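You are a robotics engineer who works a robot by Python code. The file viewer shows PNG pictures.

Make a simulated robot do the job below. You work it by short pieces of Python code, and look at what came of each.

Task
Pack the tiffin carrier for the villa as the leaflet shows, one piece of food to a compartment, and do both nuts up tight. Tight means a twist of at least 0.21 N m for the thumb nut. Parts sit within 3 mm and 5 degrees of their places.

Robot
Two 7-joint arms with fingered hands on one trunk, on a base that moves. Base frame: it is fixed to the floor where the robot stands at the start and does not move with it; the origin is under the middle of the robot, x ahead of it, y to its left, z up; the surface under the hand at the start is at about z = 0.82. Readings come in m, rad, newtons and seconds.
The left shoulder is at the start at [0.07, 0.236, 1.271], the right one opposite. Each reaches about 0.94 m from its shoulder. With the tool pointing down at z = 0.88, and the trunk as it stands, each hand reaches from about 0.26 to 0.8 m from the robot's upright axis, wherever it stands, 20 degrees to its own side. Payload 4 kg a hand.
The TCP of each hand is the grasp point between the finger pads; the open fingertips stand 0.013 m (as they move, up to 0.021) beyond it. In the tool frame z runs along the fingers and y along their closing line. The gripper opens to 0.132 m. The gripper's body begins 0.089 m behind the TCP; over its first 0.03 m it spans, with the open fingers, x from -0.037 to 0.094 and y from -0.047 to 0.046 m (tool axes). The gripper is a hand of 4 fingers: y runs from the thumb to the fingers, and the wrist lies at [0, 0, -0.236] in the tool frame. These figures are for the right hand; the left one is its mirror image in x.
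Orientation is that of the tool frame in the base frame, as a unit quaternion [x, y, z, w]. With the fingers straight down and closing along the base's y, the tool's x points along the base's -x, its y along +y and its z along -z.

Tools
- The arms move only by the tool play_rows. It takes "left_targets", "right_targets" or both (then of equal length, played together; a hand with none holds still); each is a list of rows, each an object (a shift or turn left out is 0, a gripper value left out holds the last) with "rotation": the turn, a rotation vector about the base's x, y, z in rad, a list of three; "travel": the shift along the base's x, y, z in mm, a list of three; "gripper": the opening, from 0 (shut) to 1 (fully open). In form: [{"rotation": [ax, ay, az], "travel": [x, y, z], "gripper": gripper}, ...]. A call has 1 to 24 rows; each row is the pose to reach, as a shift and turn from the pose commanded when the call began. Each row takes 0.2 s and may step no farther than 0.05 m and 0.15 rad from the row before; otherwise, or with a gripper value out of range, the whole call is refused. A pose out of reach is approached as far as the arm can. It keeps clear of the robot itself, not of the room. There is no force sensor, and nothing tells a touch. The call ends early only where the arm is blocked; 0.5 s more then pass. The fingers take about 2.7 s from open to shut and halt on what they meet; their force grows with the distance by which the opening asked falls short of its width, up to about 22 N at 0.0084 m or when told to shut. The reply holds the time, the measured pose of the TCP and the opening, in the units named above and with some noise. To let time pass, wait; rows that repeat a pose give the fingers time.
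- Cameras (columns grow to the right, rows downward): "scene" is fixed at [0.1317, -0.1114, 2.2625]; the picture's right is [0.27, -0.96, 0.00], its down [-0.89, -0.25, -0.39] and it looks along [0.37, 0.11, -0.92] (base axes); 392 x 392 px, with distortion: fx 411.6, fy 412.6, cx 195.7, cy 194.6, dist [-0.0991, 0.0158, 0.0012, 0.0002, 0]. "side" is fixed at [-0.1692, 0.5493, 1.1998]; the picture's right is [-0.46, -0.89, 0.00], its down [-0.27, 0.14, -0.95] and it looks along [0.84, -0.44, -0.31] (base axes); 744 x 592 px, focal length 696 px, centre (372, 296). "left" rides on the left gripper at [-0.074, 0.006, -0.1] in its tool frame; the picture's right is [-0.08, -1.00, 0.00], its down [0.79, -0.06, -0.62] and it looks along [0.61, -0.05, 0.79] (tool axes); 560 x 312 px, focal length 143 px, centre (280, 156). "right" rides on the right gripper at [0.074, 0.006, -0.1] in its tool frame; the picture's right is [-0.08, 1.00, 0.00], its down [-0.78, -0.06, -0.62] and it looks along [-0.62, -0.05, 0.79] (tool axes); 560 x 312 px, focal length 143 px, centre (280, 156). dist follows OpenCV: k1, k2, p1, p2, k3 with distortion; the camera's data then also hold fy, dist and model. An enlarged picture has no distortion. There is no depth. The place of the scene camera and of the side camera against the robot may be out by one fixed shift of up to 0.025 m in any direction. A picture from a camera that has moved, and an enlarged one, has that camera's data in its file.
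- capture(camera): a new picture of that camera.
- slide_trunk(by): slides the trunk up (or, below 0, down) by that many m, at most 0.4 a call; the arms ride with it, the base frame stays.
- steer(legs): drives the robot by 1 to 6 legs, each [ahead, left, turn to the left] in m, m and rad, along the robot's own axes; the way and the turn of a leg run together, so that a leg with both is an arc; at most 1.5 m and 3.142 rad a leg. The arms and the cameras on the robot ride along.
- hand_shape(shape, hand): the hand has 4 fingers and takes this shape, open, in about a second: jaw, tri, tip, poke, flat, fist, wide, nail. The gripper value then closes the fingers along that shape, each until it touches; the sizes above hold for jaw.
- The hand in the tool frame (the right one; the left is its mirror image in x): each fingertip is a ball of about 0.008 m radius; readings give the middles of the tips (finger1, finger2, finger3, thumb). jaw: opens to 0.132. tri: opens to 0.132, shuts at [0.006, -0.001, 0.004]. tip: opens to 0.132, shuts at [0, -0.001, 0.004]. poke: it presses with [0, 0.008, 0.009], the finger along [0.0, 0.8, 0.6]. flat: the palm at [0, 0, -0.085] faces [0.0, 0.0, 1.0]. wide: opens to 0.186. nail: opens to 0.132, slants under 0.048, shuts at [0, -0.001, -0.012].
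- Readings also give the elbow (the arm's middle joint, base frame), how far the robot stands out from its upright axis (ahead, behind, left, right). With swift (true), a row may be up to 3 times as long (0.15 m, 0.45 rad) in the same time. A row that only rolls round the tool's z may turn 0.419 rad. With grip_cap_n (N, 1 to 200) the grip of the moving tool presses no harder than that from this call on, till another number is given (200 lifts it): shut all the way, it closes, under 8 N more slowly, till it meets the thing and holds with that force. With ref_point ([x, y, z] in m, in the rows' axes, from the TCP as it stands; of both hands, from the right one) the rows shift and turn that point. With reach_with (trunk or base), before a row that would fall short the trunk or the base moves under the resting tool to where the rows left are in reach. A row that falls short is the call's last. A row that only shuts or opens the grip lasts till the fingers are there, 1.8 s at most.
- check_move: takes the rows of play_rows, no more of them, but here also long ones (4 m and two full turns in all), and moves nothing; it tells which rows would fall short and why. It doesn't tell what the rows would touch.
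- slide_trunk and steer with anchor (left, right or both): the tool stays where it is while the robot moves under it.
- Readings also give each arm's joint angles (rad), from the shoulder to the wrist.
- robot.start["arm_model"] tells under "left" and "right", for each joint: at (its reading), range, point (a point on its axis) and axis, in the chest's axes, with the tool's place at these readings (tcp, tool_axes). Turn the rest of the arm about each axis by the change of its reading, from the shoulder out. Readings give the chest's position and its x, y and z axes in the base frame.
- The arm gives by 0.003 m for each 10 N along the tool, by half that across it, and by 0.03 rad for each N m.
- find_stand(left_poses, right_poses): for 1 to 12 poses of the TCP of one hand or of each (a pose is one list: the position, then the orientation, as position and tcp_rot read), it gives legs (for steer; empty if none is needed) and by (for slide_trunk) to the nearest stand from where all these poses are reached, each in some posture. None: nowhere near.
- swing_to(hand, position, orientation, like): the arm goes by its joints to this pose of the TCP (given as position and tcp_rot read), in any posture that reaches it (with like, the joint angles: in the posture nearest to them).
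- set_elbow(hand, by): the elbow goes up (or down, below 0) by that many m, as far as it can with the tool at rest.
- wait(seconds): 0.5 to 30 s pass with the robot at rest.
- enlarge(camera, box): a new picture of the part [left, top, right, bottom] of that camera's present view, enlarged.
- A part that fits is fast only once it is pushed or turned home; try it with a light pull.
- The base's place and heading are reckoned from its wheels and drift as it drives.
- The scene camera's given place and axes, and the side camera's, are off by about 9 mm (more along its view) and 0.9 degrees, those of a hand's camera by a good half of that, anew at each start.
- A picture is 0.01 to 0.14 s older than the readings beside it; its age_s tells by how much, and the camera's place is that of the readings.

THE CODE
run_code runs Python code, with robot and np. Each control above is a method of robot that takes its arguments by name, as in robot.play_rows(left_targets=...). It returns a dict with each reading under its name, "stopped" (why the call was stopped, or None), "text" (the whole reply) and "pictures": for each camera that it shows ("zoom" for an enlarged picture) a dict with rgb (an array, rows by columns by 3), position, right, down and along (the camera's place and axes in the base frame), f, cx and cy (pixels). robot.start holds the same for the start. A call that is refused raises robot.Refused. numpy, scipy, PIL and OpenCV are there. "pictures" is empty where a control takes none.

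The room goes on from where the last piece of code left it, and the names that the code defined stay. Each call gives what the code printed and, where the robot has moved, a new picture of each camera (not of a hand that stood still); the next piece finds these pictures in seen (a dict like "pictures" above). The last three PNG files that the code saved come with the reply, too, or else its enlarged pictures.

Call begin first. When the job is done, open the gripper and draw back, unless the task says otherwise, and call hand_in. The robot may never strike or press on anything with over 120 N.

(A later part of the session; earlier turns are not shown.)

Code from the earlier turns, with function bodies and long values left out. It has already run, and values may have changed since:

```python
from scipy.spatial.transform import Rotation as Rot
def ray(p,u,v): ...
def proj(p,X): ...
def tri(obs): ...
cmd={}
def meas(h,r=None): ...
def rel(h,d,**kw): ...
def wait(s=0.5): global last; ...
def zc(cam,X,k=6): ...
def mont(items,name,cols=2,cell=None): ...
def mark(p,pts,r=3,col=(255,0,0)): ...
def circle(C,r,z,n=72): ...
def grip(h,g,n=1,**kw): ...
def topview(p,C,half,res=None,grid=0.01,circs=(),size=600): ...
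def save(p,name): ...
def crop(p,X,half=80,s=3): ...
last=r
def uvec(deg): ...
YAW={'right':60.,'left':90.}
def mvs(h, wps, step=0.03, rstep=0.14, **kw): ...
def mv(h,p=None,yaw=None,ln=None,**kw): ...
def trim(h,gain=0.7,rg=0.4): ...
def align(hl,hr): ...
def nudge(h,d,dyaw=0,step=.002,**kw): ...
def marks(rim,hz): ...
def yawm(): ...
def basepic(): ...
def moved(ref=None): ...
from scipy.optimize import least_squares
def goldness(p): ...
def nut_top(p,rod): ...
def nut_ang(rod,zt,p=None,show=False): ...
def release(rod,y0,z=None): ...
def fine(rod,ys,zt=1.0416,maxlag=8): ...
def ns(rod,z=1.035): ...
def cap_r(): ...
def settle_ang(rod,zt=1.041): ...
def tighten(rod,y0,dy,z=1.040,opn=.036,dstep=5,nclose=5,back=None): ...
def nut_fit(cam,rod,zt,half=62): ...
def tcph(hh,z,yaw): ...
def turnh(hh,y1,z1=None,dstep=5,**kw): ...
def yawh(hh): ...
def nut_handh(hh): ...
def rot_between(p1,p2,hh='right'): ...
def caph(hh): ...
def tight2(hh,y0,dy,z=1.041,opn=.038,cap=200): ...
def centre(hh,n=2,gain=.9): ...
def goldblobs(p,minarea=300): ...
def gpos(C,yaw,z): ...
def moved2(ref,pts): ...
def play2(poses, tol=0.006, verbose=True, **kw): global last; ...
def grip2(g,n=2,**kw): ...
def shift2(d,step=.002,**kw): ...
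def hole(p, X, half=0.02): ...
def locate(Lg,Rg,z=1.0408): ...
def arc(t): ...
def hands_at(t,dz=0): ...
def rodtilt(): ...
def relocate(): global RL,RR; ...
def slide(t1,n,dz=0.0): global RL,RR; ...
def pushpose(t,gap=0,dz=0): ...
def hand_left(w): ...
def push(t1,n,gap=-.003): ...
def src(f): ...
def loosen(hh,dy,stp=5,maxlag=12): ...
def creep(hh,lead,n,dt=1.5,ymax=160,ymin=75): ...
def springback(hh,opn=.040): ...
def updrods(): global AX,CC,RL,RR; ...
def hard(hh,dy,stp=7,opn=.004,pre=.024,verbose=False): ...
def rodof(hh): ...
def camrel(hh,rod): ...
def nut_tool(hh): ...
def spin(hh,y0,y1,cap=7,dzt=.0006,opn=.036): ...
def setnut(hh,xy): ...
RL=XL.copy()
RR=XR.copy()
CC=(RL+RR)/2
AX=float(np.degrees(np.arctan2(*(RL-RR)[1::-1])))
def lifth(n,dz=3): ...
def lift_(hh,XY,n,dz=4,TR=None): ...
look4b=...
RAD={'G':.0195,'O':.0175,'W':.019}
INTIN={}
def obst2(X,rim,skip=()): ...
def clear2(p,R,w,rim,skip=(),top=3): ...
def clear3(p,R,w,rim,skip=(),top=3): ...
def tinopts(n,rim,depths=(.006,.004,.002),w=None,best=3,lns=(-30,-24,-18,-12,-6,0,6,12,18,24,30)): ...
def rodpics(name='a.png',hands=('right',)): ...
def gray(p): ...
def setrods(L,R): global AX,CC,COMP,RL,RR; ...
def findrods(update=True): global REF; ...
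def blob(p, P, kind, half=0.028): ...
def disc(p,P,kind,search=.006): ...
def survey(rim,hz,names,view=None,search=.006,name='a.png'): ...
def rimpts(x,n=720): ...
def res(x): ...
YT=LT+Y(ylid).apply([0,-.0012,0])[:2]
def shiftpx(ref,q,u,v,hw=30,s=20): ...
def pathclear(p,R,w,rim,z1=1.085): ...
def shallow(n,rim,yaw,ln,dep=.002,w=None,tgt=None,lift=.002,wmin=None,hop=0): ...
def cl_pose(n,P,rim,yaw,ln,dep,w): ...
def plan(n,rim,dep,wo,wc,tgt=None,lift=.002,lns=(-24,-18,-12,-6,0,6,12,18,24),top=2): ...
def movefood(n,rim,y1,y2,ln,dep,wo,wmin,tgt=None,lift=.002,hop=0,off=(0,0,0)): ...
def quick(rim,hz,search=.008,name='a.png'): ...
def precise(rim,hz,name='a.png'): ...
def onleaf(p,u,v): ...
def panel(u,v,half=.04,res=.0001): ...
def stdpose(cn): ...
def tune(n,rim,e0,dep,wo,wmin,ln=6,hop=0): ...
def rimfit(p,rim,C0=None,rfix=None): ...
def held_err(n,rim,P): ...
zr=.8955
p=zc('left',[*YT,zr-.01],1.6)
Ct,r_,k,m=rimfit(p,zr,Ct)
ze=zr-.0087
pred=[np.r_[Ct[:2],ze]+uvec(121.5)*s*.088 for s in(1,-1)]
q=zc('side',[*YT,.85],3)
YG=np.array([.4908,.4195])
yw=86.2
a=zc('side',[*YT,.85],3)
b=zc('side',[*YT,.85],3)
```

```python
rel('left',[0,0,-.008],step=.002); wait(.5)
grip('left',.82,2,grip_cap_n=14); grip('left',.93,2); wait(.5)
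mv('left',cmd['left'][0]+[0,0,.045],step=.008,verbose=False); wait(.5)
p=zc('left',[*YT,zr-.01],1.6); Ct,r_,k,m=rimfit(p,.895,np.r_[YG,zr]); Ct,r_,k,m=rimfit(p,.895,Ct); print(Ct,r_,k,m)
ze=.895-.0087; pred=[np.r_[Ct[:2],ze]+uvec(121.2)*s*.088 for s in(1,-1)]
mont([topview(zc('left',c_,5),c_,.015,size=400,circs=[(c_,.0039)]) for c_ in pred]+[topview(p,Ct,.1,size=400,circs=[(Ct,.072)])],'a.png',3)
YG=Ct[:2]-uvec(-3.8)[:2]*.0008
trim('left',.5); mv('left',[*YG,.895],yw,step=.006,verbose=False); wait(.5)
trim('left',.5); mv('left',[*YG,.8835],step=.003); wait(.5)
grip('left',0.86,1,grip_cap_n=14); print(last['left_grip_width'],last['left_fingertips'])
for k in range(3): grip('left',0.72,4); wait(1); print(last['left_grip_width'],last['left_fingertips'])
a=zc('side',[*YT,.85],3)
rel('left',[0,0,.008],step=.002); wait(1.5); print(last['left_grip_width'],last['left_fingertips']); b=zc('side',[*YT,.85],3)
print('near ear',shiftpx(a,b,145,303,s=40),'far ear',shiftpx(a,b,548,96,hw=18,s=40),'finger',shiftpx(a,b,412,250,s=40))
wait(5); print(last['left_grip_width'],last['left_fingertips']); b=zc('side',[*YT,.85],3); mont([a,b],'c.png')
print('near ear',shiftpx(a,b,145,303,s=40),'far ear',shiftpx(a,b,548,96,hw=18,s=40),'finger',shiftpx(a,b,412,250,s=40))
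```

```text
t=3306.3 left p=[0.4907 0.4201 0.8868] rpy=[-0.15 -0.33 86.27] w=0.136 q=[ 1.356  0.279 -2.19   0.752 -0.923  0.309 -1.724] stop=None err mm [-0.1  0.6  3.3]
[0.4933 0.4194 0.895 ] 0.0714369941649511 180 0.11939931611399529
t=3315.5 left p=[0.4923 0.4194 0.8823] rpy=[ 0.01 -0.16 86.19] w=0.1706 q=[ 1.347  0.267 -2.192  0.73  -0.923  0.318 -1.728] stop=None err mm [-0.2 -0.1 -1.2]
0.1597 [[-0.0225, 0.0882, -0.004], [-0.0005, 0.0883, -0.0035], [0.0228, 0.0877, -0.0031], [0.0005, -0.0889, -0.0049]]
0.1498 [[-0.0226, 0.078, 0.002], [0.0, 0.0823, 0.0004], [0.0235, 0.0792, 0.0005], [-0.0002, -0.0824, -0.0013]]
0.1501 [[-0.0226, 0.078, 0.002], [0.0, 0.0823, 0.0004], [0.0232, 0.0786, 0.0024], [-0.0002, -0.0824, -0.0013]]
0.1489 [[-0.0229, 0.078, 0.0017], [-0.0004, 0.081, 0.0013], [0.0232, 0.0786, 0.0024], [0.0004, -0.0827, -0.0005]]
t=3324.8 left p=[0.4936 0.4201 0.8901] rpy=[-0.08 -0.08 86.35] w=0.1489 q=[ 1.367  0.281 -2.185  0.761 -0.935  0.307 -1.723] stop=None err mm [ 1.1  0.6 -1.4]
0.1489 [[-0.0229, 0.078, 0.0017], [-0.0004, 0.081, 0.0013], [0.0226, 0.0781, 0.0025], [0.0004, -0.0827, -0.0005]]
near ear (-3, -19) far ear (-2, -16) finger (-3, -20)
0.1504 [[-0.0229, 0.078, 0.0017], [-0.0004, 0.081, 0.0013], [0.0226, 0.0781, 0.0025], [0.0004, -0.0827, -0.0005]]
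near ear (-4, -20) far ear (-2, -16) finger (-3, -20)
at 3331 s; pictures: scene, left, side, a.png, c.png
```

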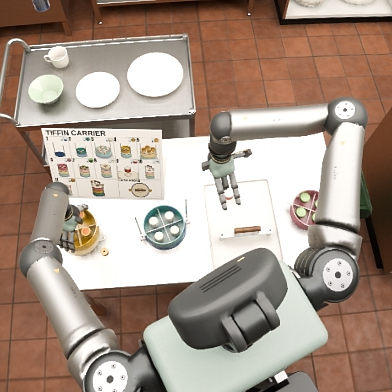

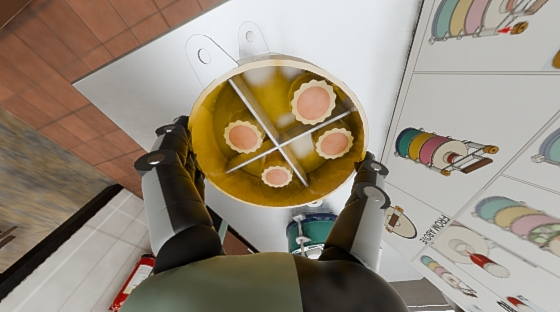

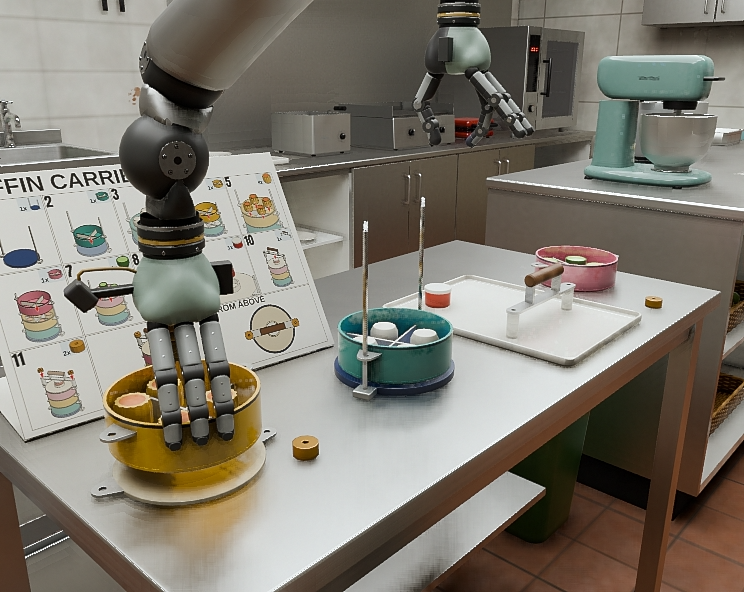

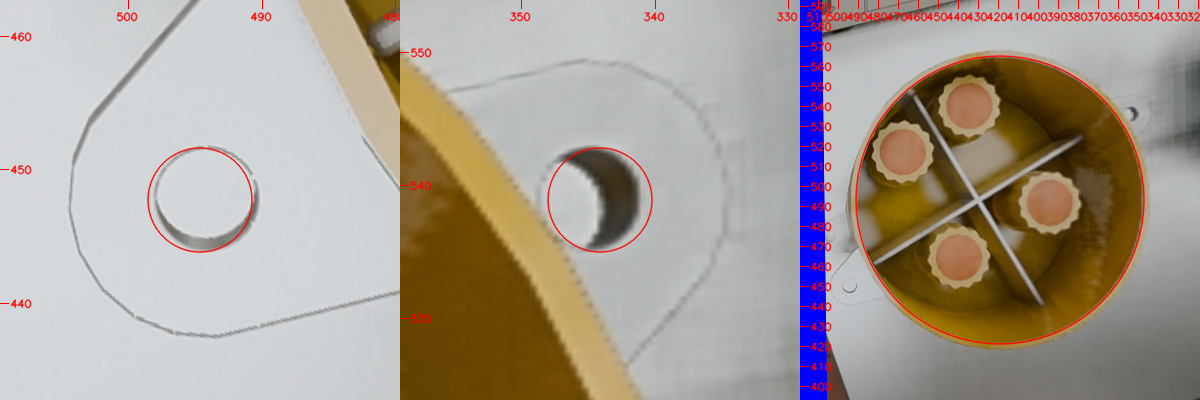

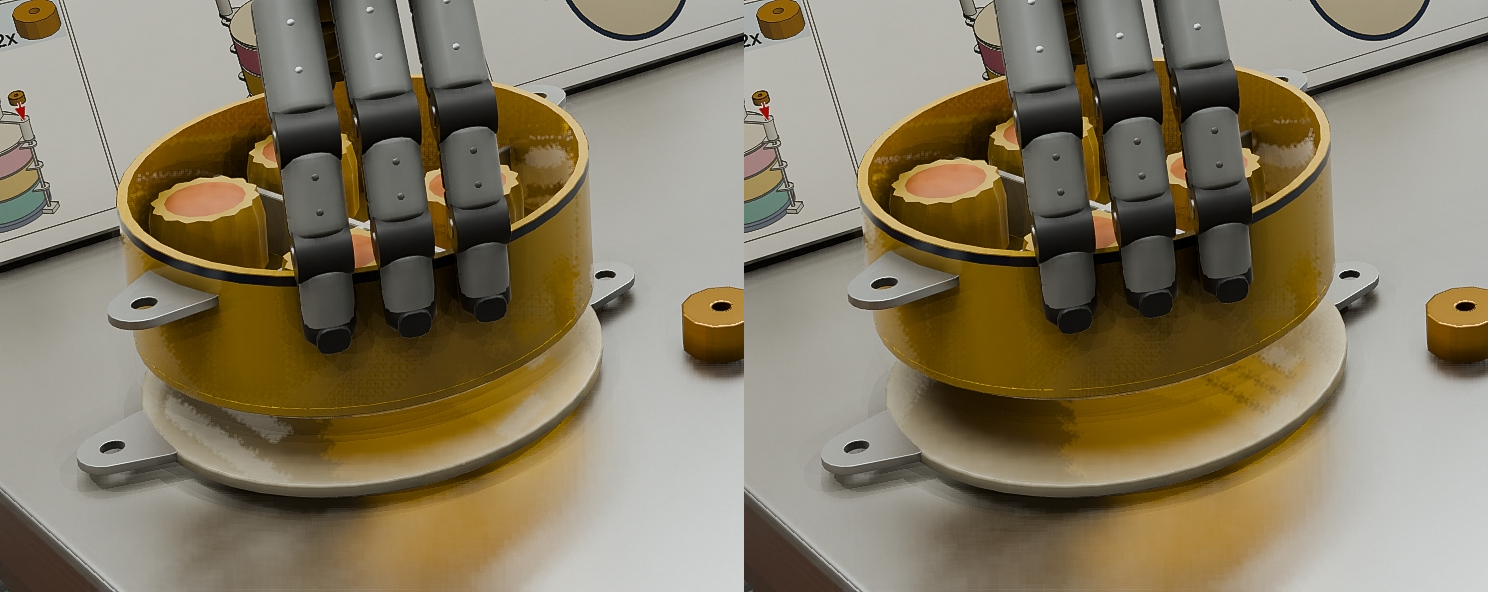

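```python
def heldok(hh,lo=.143,hi=.153):
    w=last[hh+'_grip_width']; assert lo<w<hi,w
yw=AX-35
mv('left',[*YG,.93],step=.01,verbose=False); heldok('left')
mv('left',[*YG,.98],step=.015,verbose=False); heldok('left')
mv('left',[.48,.38,1.11],yw,step=.015,verbose=False); heldok('left')
mvs('left',[([.53,.26,1.11],None,None),([*CC[:2],1.11],None,None)],step=.015); heldok('left')
trim('left'); mv('left',[*CC[:2],1.07],step=.01,verbose=False)
trim('left',.5); mv('left',[*CC[:2],1.047],step=.004); wait(.7)
D=look4b(1.047,'left','a.png')
```

```text
t=3342.1 left p=[0.5927 0.1213 1.1083] rpy=[-0.16  0.   91.3 ] w=0.1452 q=[ 1.772  0.045 -1.923  1.473 -1.243  0.227 -0.85 ] stop=None err mm [-0.5 -1.1 -1.7]
t=3345.1 left p=[0.5923 0.1233 1.0473] rpy=[-0.16  0.16 91.3 ] w=0.1487 q=[ 1.693  0.019 -2.009  1.431 -1.152  0.175 -0.857] stop=None err mm [-0.9  0.9  0.3]
at 3346 s; pictures: scene, left, side, a.png
```

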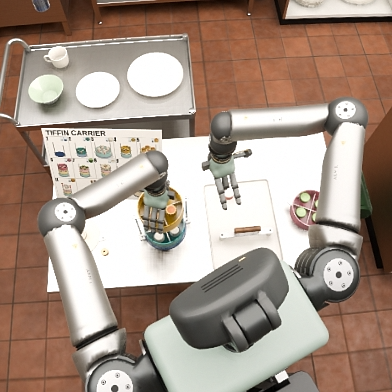

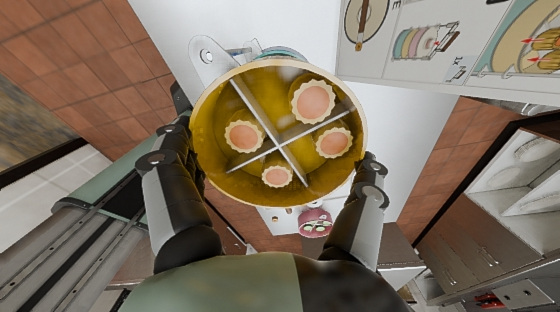

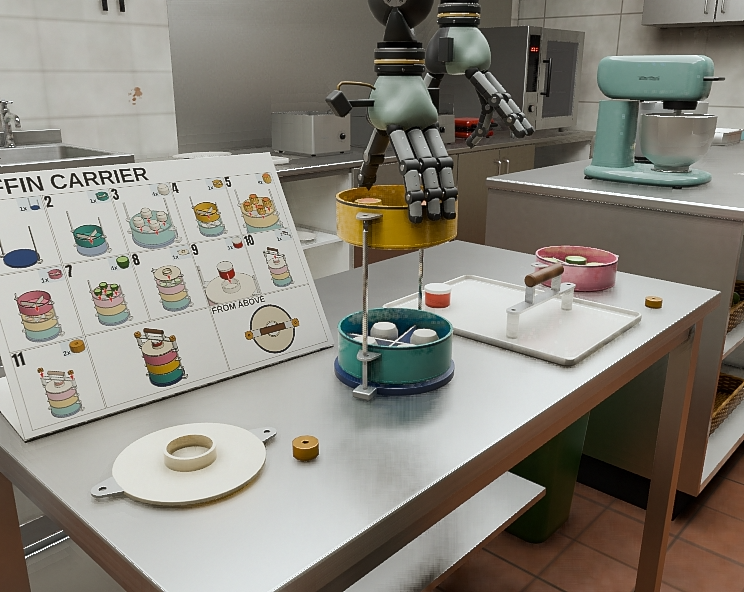

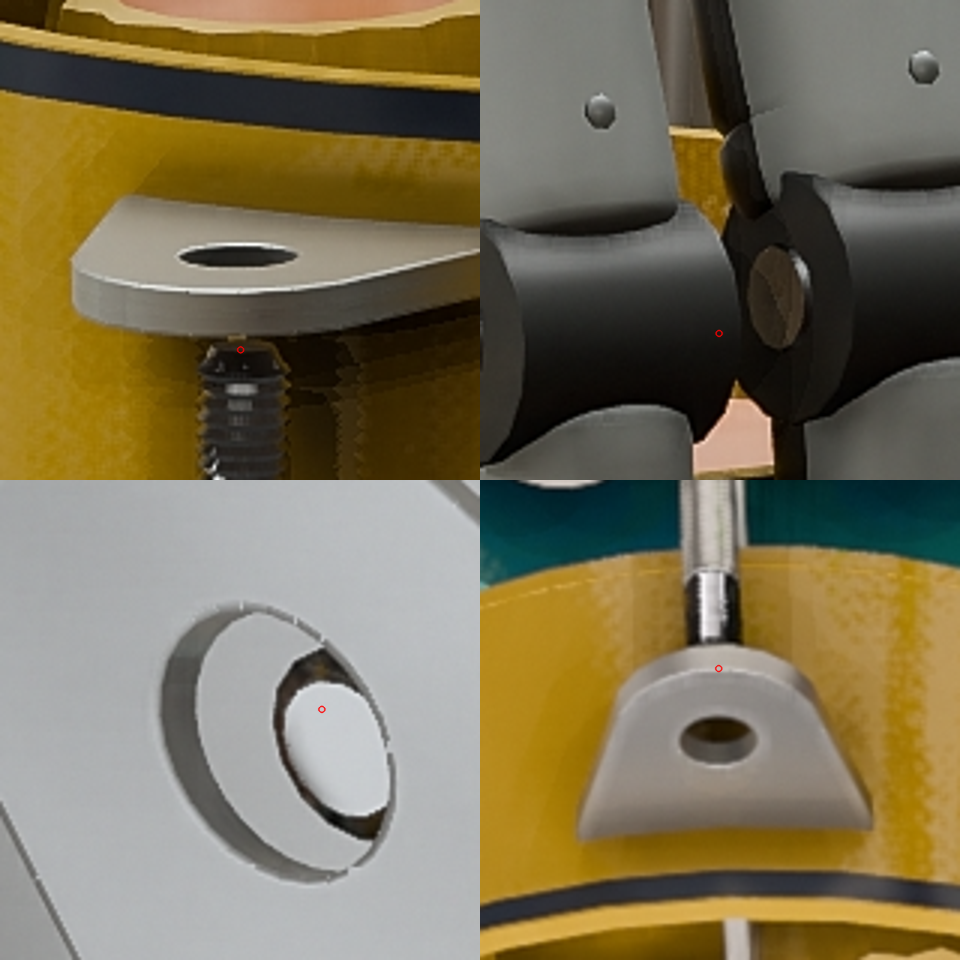

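```python
def relpx(p,rod,hole,rodpx):
    m=proj(p,rod)[0]; return (p,*(np.array(hole,float)-(np.array(rodpx,float)-m)))
def solveR(p,u,v,hl,L=.1758):
    o,d=ray(p,u,v); f=lambda t: np.linalg.norm(o+t[0]*d-hl)-L
    return o+least_squares(f,[(hl[2]-o[2])/d[2]]).x[0]*d
hl,e=tri([relpx(D['s'],RL,(239,256),(243,346)),relpx(D['l'],RL,(278,262),(341,268))]); print(e)
mR=proj(D['r'],RR)[0]; ob=relpx(D['r'],RR,(239,260),(233,mR[1]))
hr=solveR(*ob,hl); c1,a1=align(hl,hr)
```

```text
[np.float64(9.04336797027967e-05), np.float64(9.043367970295086e-05)]
L [0.1  0.38 5.67] R [-0.44  0.05  9.11] dist 175.8 centre [-0.17  0.21] turn -0.2
at 3346 s; pictures: none, as the robot has not moved
```

```python
mv('left',cmd['left'][0]+np.array([.15,-.2,-2.5])/1000,YAW['left']+.2,-1.3,step=.001); wait(.7)
D=look4b(1.044,'left','b.png')
ok=True; xs_=[]
for i in range(5):
    nudge('left',[0,0,-2],step=.0008,verbose=False); mp=meas('left')[0]; xs_.append(mp[:2]); print(mp,round((mp[2]-cmd['left'][0][2])*1000,1),moved())
    if mp[2]-cmd['left'][0][2]>.0025: ok=False; break
wait(.5); D=look4b(1.036,'left','a.png')
```

```text
t=3346.6 left p=[0.5934 0.1228 1.0454] rpy=[ 0.15 -1.14 91.62] w=0.1487 q=[ 1.691 -0.002 -2.016  1.419 -1.164  0.166 -0.843] stop=None err mm [0.1 0.6 0.9]
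[0.5933 0.1223 1.043 ] 0.5 [(0, 0, 1.0), (0, 0, 1.0)]
[0.5922 0.123  1.0395] -1.0 [(0, 0, 1.0), (0, 0, 1.0)]
[0.5932 0.1223 1.0392] 0.7 [(0, 0, 1.0), (0, 0, 1.0)]
[0.5926 0.1235 1.0366] 0.1 [(0, 0, 1.0), (0, 0, 1.0)]
[0.593  0.1236 1.0334] -1.1 [(0, 0, 1.0), (0, 0, 1.0)]
at 3352 s; pictures: scene, left, side, b.png, a.png
```

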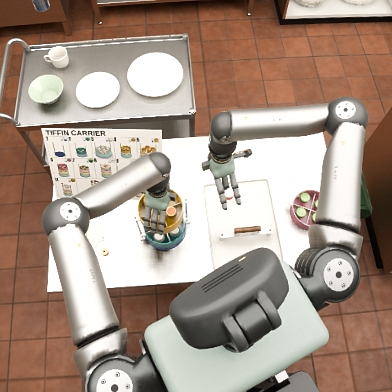

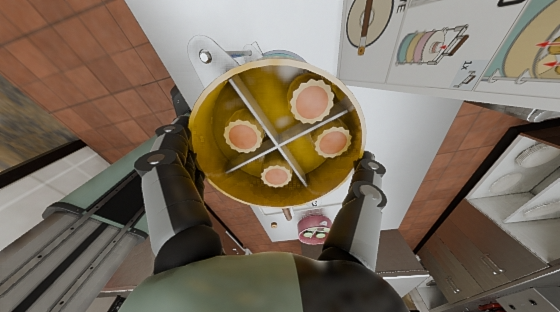

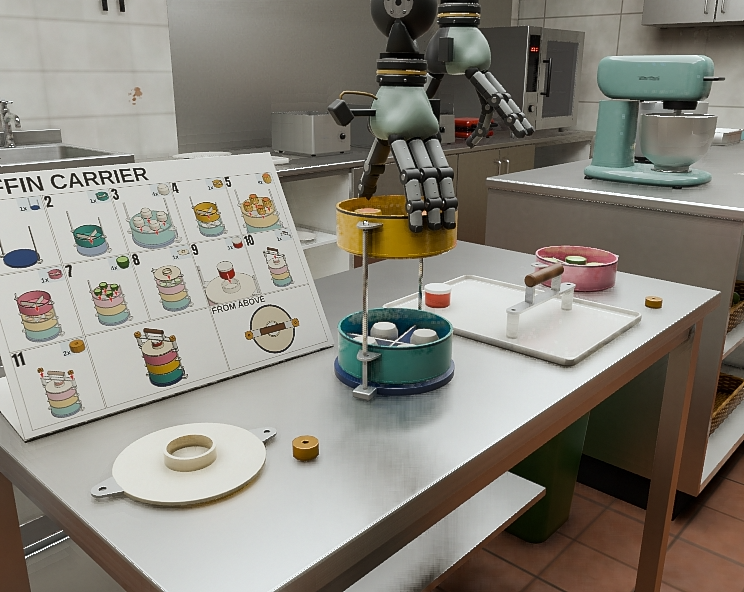

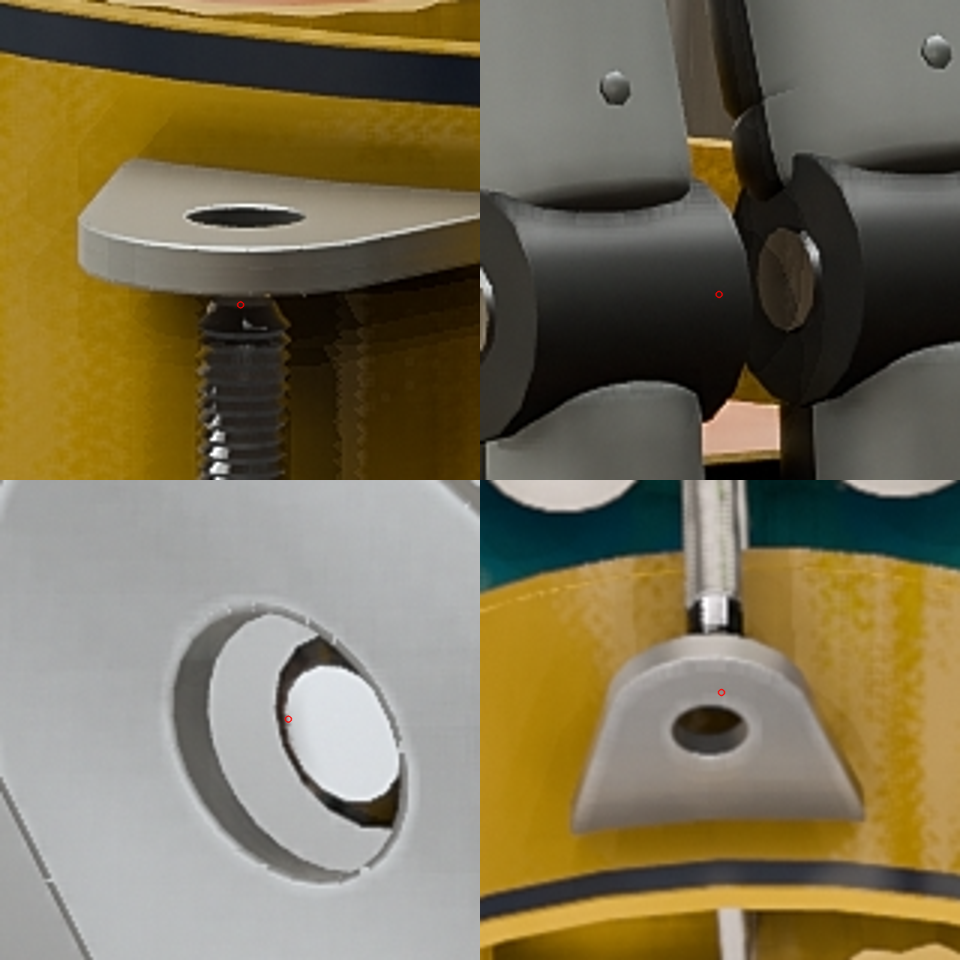

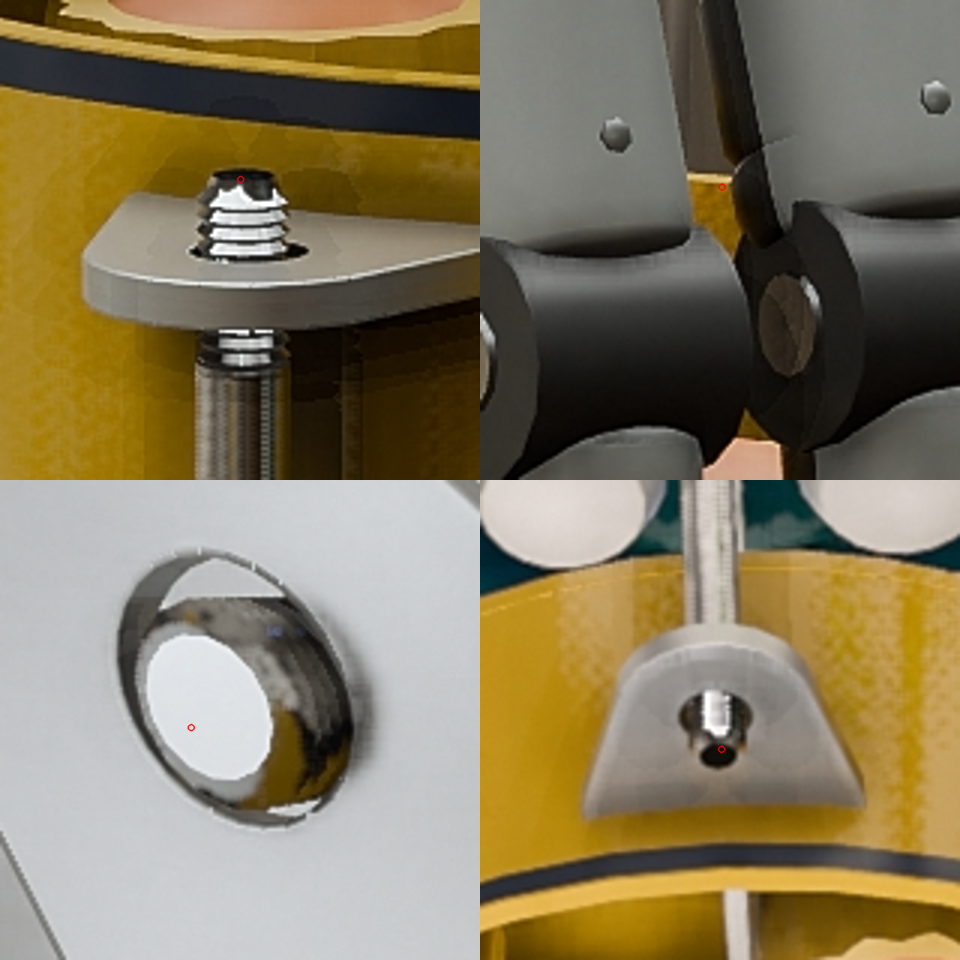

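```python
def down(hh,XY,z,dz=4,ztol=.0026,verbose=True):
    while cmd[hh][0][2]>z+1e-6:
        e=np.array(XY)-meas(hh)[0][:2]; d=np.clip(.25*e,-.0003,.0003)*1000
        nudge(hh,[d[0],d[1],-min(dz,(cmd[hh][0][2]-z)*1000)],step=.0013,verbose=False); mp=meas(hh)[0]; m_=moved(); ez=mp[2]-cmd[hh][0][2]
        if verbose: print(mp,round(ez*1000,1),last[hh+'_grip_width'],m_[0])
        if ez>ztol:
            wait(.5); ez=meas(hh)[0][2]-cmd[hh][0][2]
            if ez>ztol-.0008: print('blocked',round(ez*1000,1)); return False
        if max(abs(m_[0][0]),abs(m_[0][1]))>3: print('carrier moved'); return False
    return True
XY=np.mean(xs_,0)-[0,.0002]
ok=down('left',XY,1.018,dz=2.5) and down('left',XY,.932,dz=5)
wait(.5); save(zc('side',[CC[0],CC[1],.89],4.5),'a.png'); print(ok)
```

```text
[0.5929 0.1234 1.0326] 0.6 0.1507 (0, 0, 1.0)
[0.5931 0.1216 1.0297] 0.2 0.1508 (0, 0, 1.0)
[0.5926 0.122  1.0271] 0.1 0.1508 (0, 0, 1.0)
[0.5922 0.1219 1.0252] 0.7 0.1508 (0, 0, 1.0)
[0.5938 0.123  1.0235] 1.5 0.1508 (0, 0, 1.0)
[0.5923 0.1224 1.0204] 0.9 0.1508 (0, 0, 1.0)
[0.5925 0.1228 1.0192] 1.2 0.1508 (0, 0, 1.0)
[0.5932 0.1224 1.0126] -0.4 0.1508 (0, 0, 1.0)
[0.593  0.1232 1.0086] 0.6 0.1469 (0, 0, 1.0)
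[0.5923 0.1224 1.0039] 0.9 0.1468 (0, 0, 1.0)
[0.5931 0.1219 0.9979] -0.1 0.1464 (0, 0, 1.0)
[0.5929 0.1231 0.9922] -0.8 0.146 (0, 0, 1.0)
[0.5917 0.1224 0.9877] -0.3 0.146 (0, 0, 1.0)
[0.5913 0.1231 0.9818] -1.2 0.1459 (0, 0, 1.0)
[0.594  0.1216 0.9785] 0.5 0.147 (0, 0, 1.0)
[0.5936 0.1232 0.9741] 1.1 0.1471 (0, 0, 1.0)
[0.5927 0.1252 0.967 ] -1.0 0.1446 (0, 0, 1.0)
[0.5918 0.1226 0.9632] 0.2 0.1444 (0, 0, 1.0)
[0.5925 0.1241 0.9589] 0.9 0.1444 (0, 0, 0.99)
[0.5921 0.1212 0.9536] 0.6 0.1444 (0, 0, 1.0)
[0.5928 0.1234 0.9479] -0.1 0.1442 (0, 0, 1.0)
[0.5931 0.1213 0.9433] 0.3 0.1451 (0, 0, 1.0)
[0.5933 0.122  0.938 ] -0.0 0.1464 (0, 0, 1.0)
[0.592  0.1238 0.9332] 0.2 0.1464 (0, 0, 1.0)
[0.594  0.1224 0.9322] 0.2 0.1468 (0, 0, 1.0)
True
at 3378 s; pictures: scene, left, side, a.png
```

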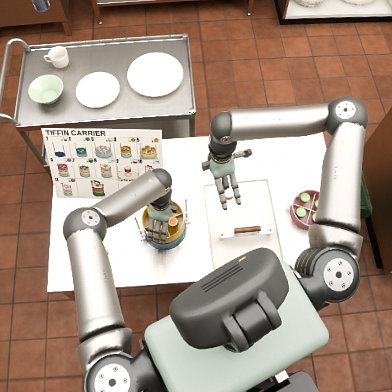

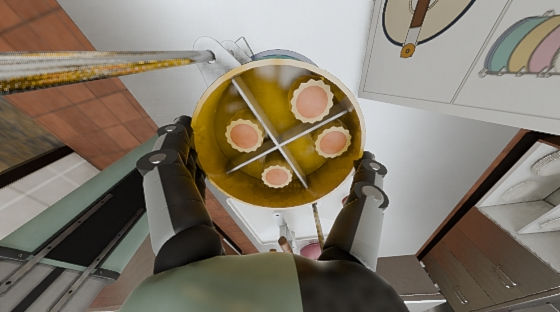

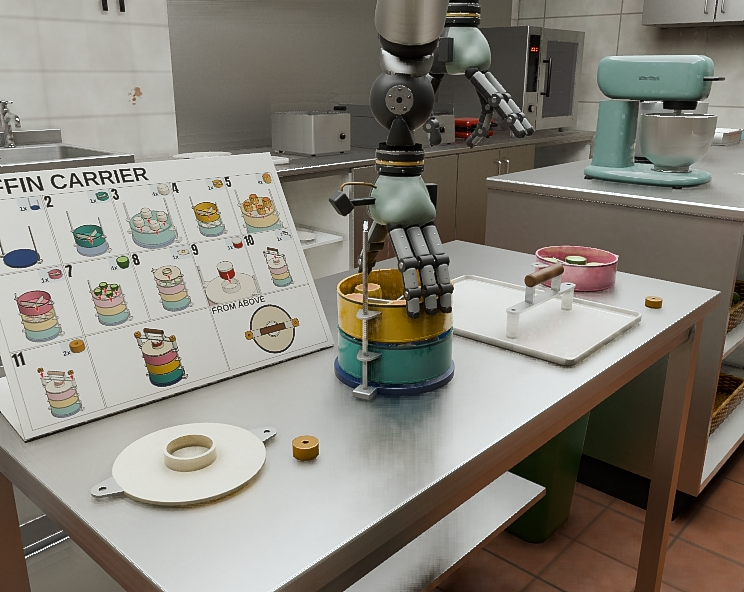

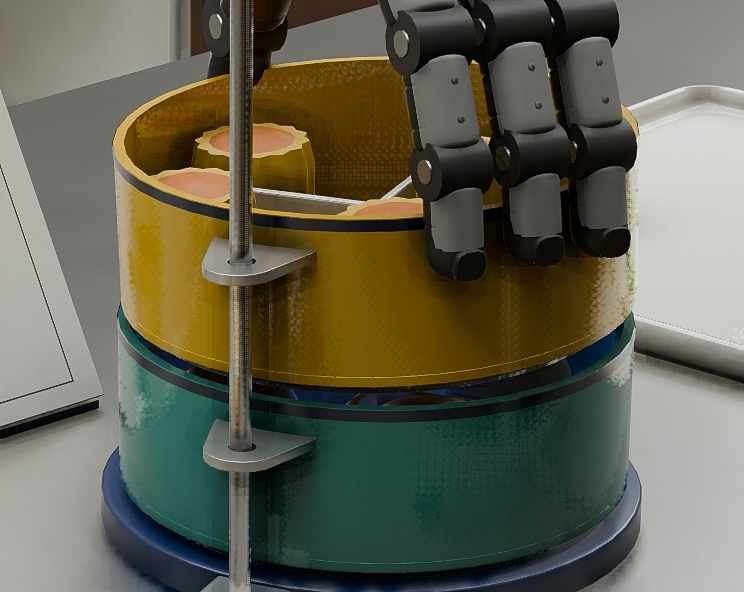

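```python
ok=down('left',XY,.9215,dz=1.5,ztol=.0022); wait(.5)
a=zc('side',[CC[0],CC[1],.89],4.5)
grip('left',.82,2); grip('left',.92,2); print(last['left_grip_width'],moved())
mv('left',[*CC[:2],1.11],None,0,step=.015,verbose=False); mv('left',[.42,.42,1.12],90,0,verbose=False)
RIM=.9325; findrods()
b=zc('side',[CC[0],CC[1],.89],4.5); mont([a,mark(b,np.r_[circle(CC,.075,RIM),circle(CC,.075,.8845)],1.2)],'b.png')
zt=RIM-.0115; M=marks(RIM,.0115); Rz=Rot.from_euler('z',AX-121.7,degrees=True)
for k,xy in {'c':(.653,.134),'b':(.627,.170),'a':(.567,.139),'d':(.599,.089)}.items(): INTIN['O'+k]=np.r_[(CC+Rz.apply(np.r_[xy,1.04]-np.array([.6001,.1253,1.04])))[:2],zt]
quick(RIM,.0115)
```

```text
[0.5922 0.1225 0.9308] 0.3 0.1468 (0, 0, 1.0)
[0.5928 0.1226 0.9284] -0.6 0.1468 (0, 0, 1.0)
[0.5934 0.1226 0.9295] 2.0 0.1468 (0, 0, 1.0)
[0.5928 0.1221 0.9273] 1.3 0.1468 (0, 0, 0.99)
[0.5921 0.1225 0.9246] 0.1 0.1469 (0, 0, 0.99)
[0.5923 0.1227 0.9242] 1.2 0.1475 (0, 0, 0.99)
[0.5935 0.1236 0.9251] 3.6 0.1481 (0, 0, 0.99)
blocked 3.7
0.1711 [(0, 0, 0.99), (-1, -2, 0.98)]
match [0.94, 0.98, 0.97, 0.98] z 1.0402 1.0401 res 0.19 0.15
RL [0.541  0.1931] RR [0.6454 0.0517] len 175.82 AX 126.43 CC [0.5932 0.1224] off [-8.1 -1.8]
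match [0.94, 0.98, 0.97, 0.98] z 1.0402 1.0401 res 0.21 0.15
RL [0.541  0.1931] RR [0.6454 0.0517] len 175.79 AX 126.41 CC [0.5932 0.1224] off [-8.  -1.8]
Oc off [ 7.8 20.8] r 12.7 q 0.99
Ob off [15.6  6.1] r 12.7 q 0.99
Oa off [9.4 6.3] r 12.7 q 0.99
Od off [7.7 8.4] r 12.7 q 0.99
at 3394 s; pictures: scene, right, left, side, b.png, a.png
```

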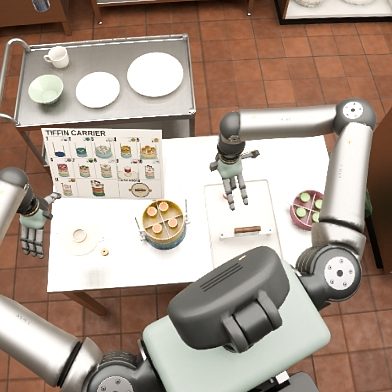

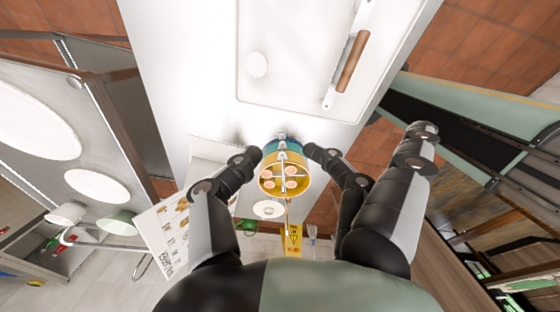

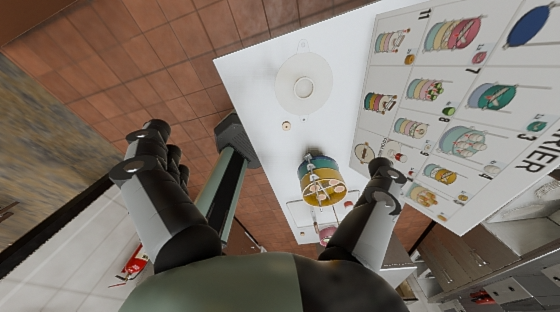

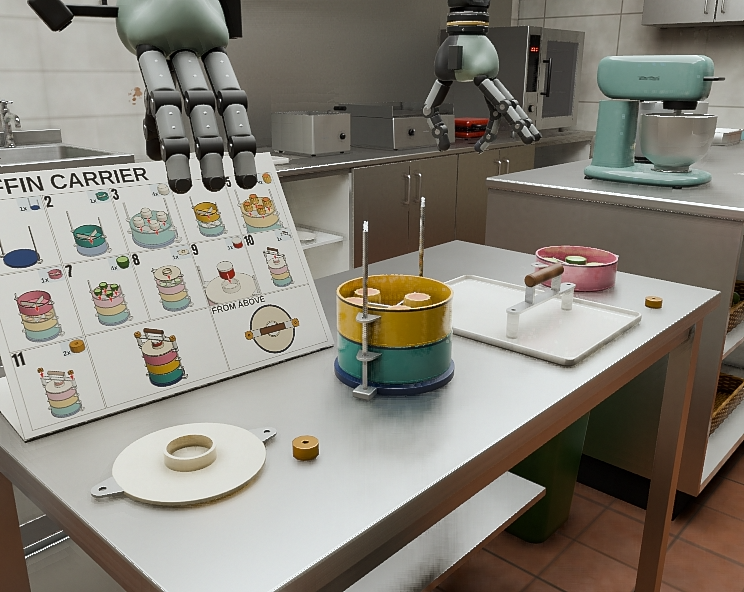

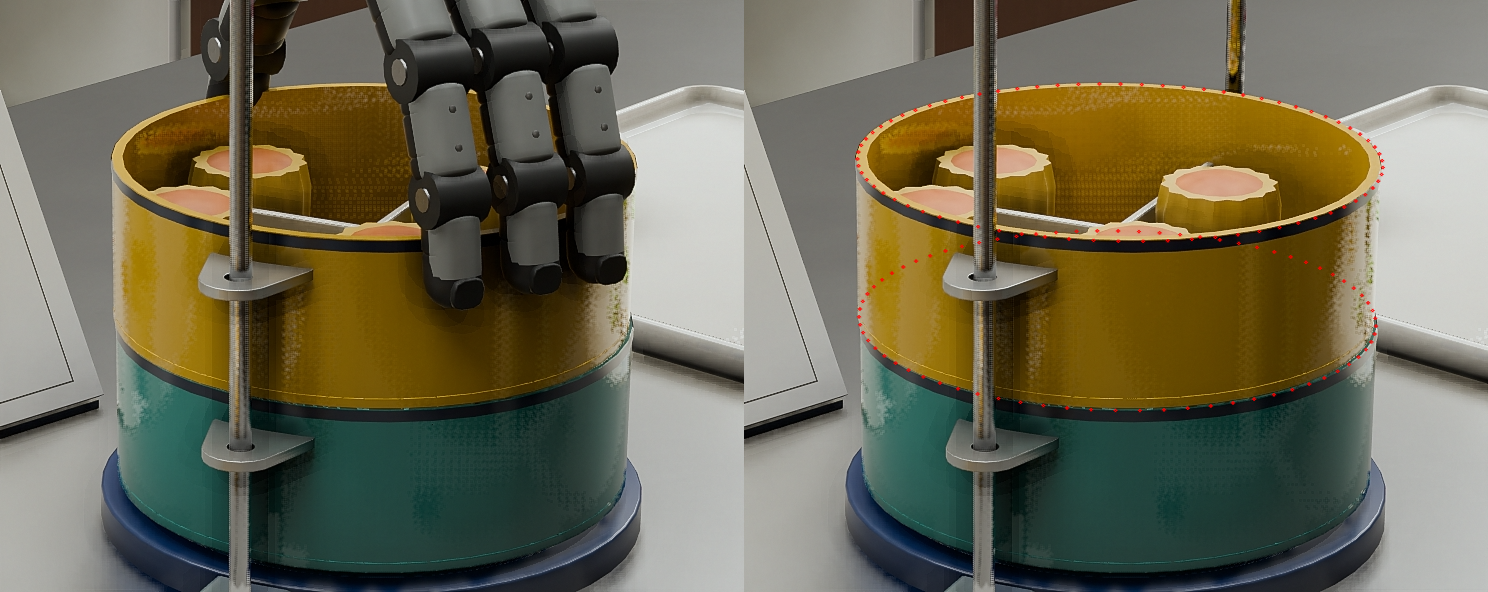

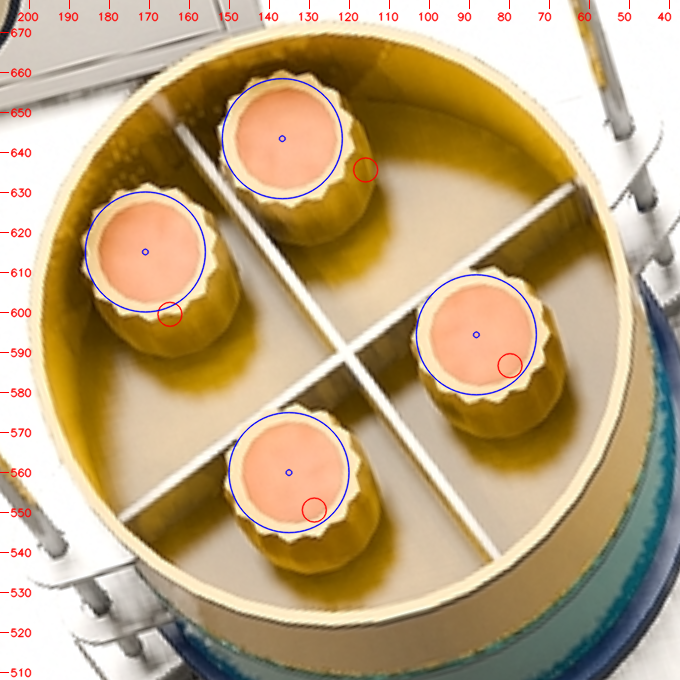

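```python
RAD['O']=.016
PL={}
for n in ('Oa','Od','Oc','Ob'):
    for dep in (.003,.001): PL[n,dep]=plan(n,RIM,dep,.039,.031,top=2)
```

```text
Oa 0.003 0.6 (181, 176, -6, (0.7, 'div90'), (4.4, 'div90'), (2.9, 'div0'), 6.4)
Oa 0.003 0.5 (181, 171, 0, (0.7, 'div90'), (4.0, 'RL'), (1.2, 'wall'), 3.5)
Oa 0.001 2.6 (181, 176, -6, (2.7, 'div90'), (6.1, 'div90'), (4.3, 'div0'), 6.4)
Oa 0.001 2.3 (171, 176, -12, (2.5, 'div90'), (5.2, 'div90'), (4.4, 'div0'), 12.0)
Od 0.003 0.5 (111, 81, 18, (0.9, 'div90'), (2.5, 'div90'), (4.0, 'div0'), 20.5)
Od 0.003 0.5 (81, 81, 0, (0.5, 'div90'), (3.3, 'div90'), (1.7, 'wall'), 4.9)
Od 0.001 2.4 (81, 76, 6, (2.5, 'div90'), (5.3, 'div90'), (4.1, 'div0'), 5.6)
Od 0.001 2.3 (81, 76, 12, (2.5, 'div90'), (5.3, 'div90'), (4.2, 'div0'), 11.2)
Oc 0.003 -4.5 (11, -9, -24, (-4.0, 'wall'), (-0.5, 'Ob'), (4.1, 'div0'), 13.4)
Oc 0.003 -4.7 (16, -4, -6, (-4.6, 'Ob'), (-0.8, 'Ob'), (2.9, 'div0'), 6.4)
Oc 0.001 -3.4 (186, 181, 0, (-3.4, 'wall'), (0.6, 'wall'), (-3.0, 'wall'), 1.0)
Oc 0.001 -3.9 (16, -4, -6, (-3.8, 'Ob'), (0.3, 'wall'), (4.3, 'div0'), 6.4)
Ob 0.003 -4.3 (246, 266, 12, (-4.1, 'wall'), (-1.4, 'wall'), (1.1, 'wall'), 5.0)
Ob 0.003 -4.4 (71, 76, 6, (-4.3, 'wall'), (-1.7, 'wall'), (-2.4, 'wall'), 0.3)
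Ob 0.001 -3.7 (246, 266, 18, (-3.3, 'Oc'), (0.0, 'Oc'), (2.1, 'wall'), 6.3)
Ob 0.001 -3.8 (71, 76, 6, (-3.7, 'wall'), (-1.0, 'wall'), (-2.1, 'wall'), 0.3)
at 3394 s; pictures: none, as the robot has not moved
```

```python
pics=movefood('Oa',RIM,181,176,-6,.0015,.039,.024,lift=.0015); quick(RIM,.0115,search=.012)
pics+=movefood('Od',RIM,81,78,6,.0015,.039,.024,lift=.0015); quick(RIM,.0115,search=.012)
pics+=movefood('Oc',RIM,16,-4,-12,.0005,.038,.022,off=(-.002,0,0),lift=.001); quick(RIM,.0115,search=.012)
mont(pics,'b.png',3)
for dep in (.002,.0005): plan('Ob',RIM,dep,.038,.030,top=3)
```

```text
Oa err [-0.7  0.3  0.8] held 0.0288 [(0, 0, 1.0), (0, 0, 1.0)]
  moved, w 0.0278
  carrier [(0, 0, 1.0), (0, 0, 1.0)]
match [0.94, 0.98, 0.97, 0.98] z 1.0402 1.0401 res 0.21 0.15
RL [0.541  0.1931] RR [0.6454 0.0517] len 175.79 AX 126.41 CC [0.5932 0.1224] off [-8.  -1.8]
Oc off [ 7.6 21. ] r 12.7 q 0.99
Ob off [15.4  6.5] r 12.7 q 0.99
Oa off [-0.3 -1.4] r 12.7 q 0.99
Od off [7.4 8.7] r 12.7 q 0.99
Od err [ 2.1 -0.5  0.9] held 0.0281 [(0, 0, 1.0), (0, 0, 1.0)]
  moved, w 0.0278
  carrier [(0, 0, 1.0), (0, 0, 1.0)]
match [0.94, 0.98, 0.97, 0.98] z 1.0402 1.0401 res 0.21 0.15
RL [0.541  0.1931] RR [0.6454 0.0517] len 175.79 AX 126.41 CC [0.5932 0.1224] off [-8.  -1.8]
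Oc off [ 7.9 21. ] r 12.7 q 0.99
Ob off [15.7  6.3] r 12.7 q 0.99
Oa off [ 0.  -1.6] r 12.7 q 0.99
Od off [-1.5 -0. ] r 12.7 q 0.99
Oc err [-1.  -0.2  0.8] held 0.0263 [(0, 0, 0.99), (0, 0, 1.0)]
  moved, w 0.0263
  carrier [(0, 0, 1.0), (0, 0, 1.0)]
match [0.94, 0.98, 0.97, 0.98] z 1.0402 1.0401 res 0.21 0.15
RL [0.541  0.1931] RR [0.6454 0.0517] len 175.79 AX 126.41 CC [0.5932 0.1224] off [-8.  -1.8]
Oc off [0.4 0.5] r 12.7 q 0.99
Ob off [10.2  8.3] r 12.7 q 0.99
Oa off [-0.  -1.4] r 12.7 q 0.99
Od off [-1.7  0. ] r 12.7 q 0.99
Ob 0.002 0.6 (246, 261, 24, (1.1, 'wall'), (4.4, 'wall'), (4.9, 'div0'), 4.5)
Ob 0.002 -2.2 (246, 261, 18, (0.3, 'wall'), (3.4, 'wall'), (5.0, 'div0'), 1.2)
Ob 0.002 -2.7 (246, 261, 0, (-2.7, 'wall'), (-1.6, 'RL'), (1.9, 'wall'), 2.4)
Ob 0.0005 1.0 (246, 261, 24, (1.5, 'wall'), (4.6, 'wall'), (6.0, 'wall'), 4.5)
Ob 0.0005 -2.1 (246, 261, 0, (-2.1, 'wall'), (-1.6, 'RL'), (2.2, 'wall'), 2.4)
Ob 0.0005 -2.2 (246, 261, 18, (1.0, 'wall'), (3.7, 'wall'), (5.1, 'wall'), 1.2)
at 3462 s; pictures: scene, side, a.png, b.png
```

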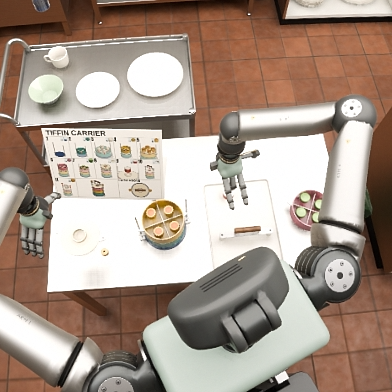

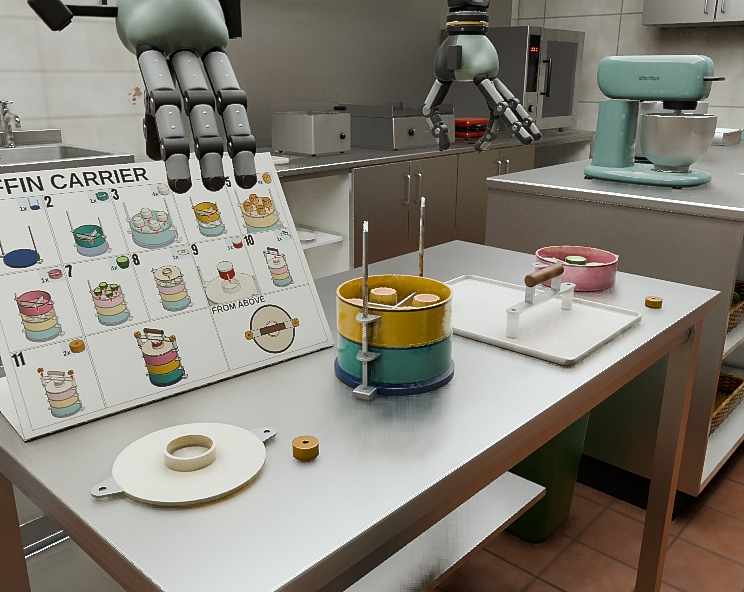

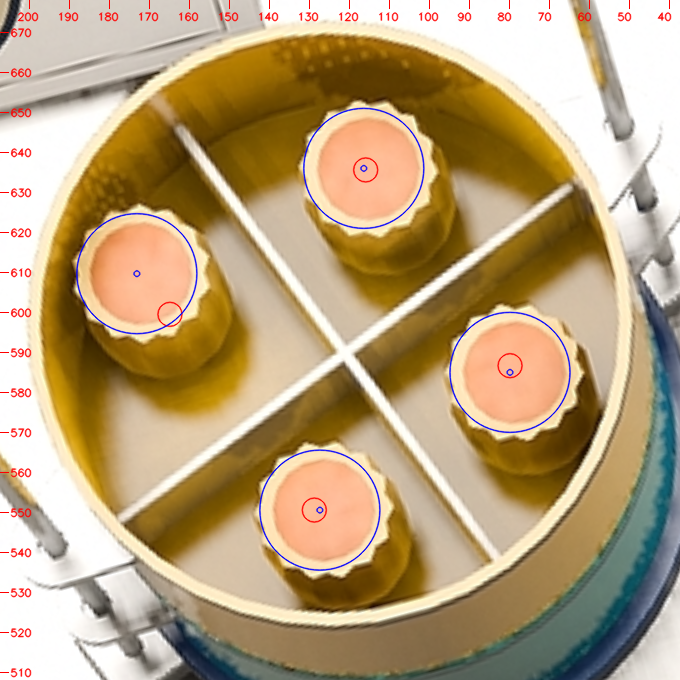

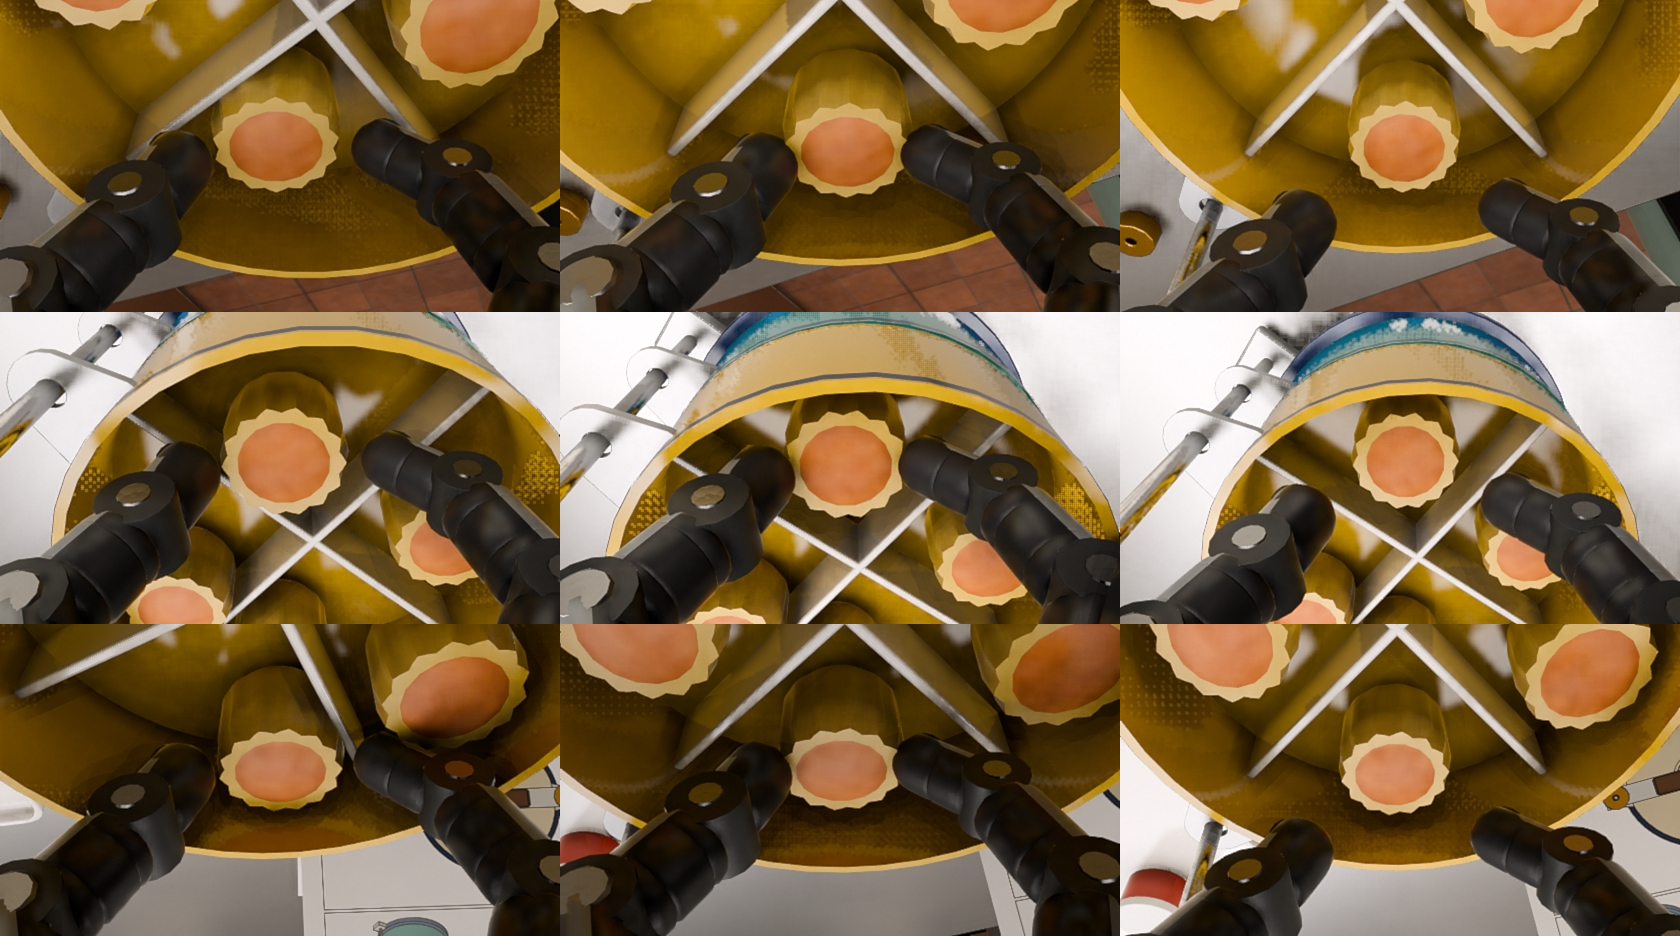

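```python
pics=movefood('Ob',RIM,246,261,24,.0015,.038,.022,lift=.001)
mont([crop(p,INTIN['Ob'],110,2.5)['rgb'] if isinstance(crop(p,INTIN['Ob'],110,2.5),dict) else p['rgb'] for p in pics],'b.png',3) if False else None
quick(RIM,.0115,search=.012)
```

```text
Ob err [ 0.   0.1 -0.5] held 0.0288 [(0, 0, 1.0), (0, 0, 1.0)]
  moved, w 0.0288
  carrier [(0, 0, 1.0), (0, 0, 1.0)]
match [0.94, 0.98, 0.99, 0.98] z 1.0402 1.0401 res 0.19 0.15
RL [0.541  0.1931] RR [0.6454 0.0517] len 175.82 AX 126.43 CC [0.5932 0.1224] off [-8.1 -1.8]
Oc off [-0.1  0.5] r 12.7 q 0.99
Ob off [ 2.6 -0.8] r 12.7 q 0.99
Oa off [-0.6 -1.7] r 12.7 q 0.99
Od off [-2.1  0. ] r 12.7 q 0.99
at 3487 s; pictures: scene, side, a.png
```

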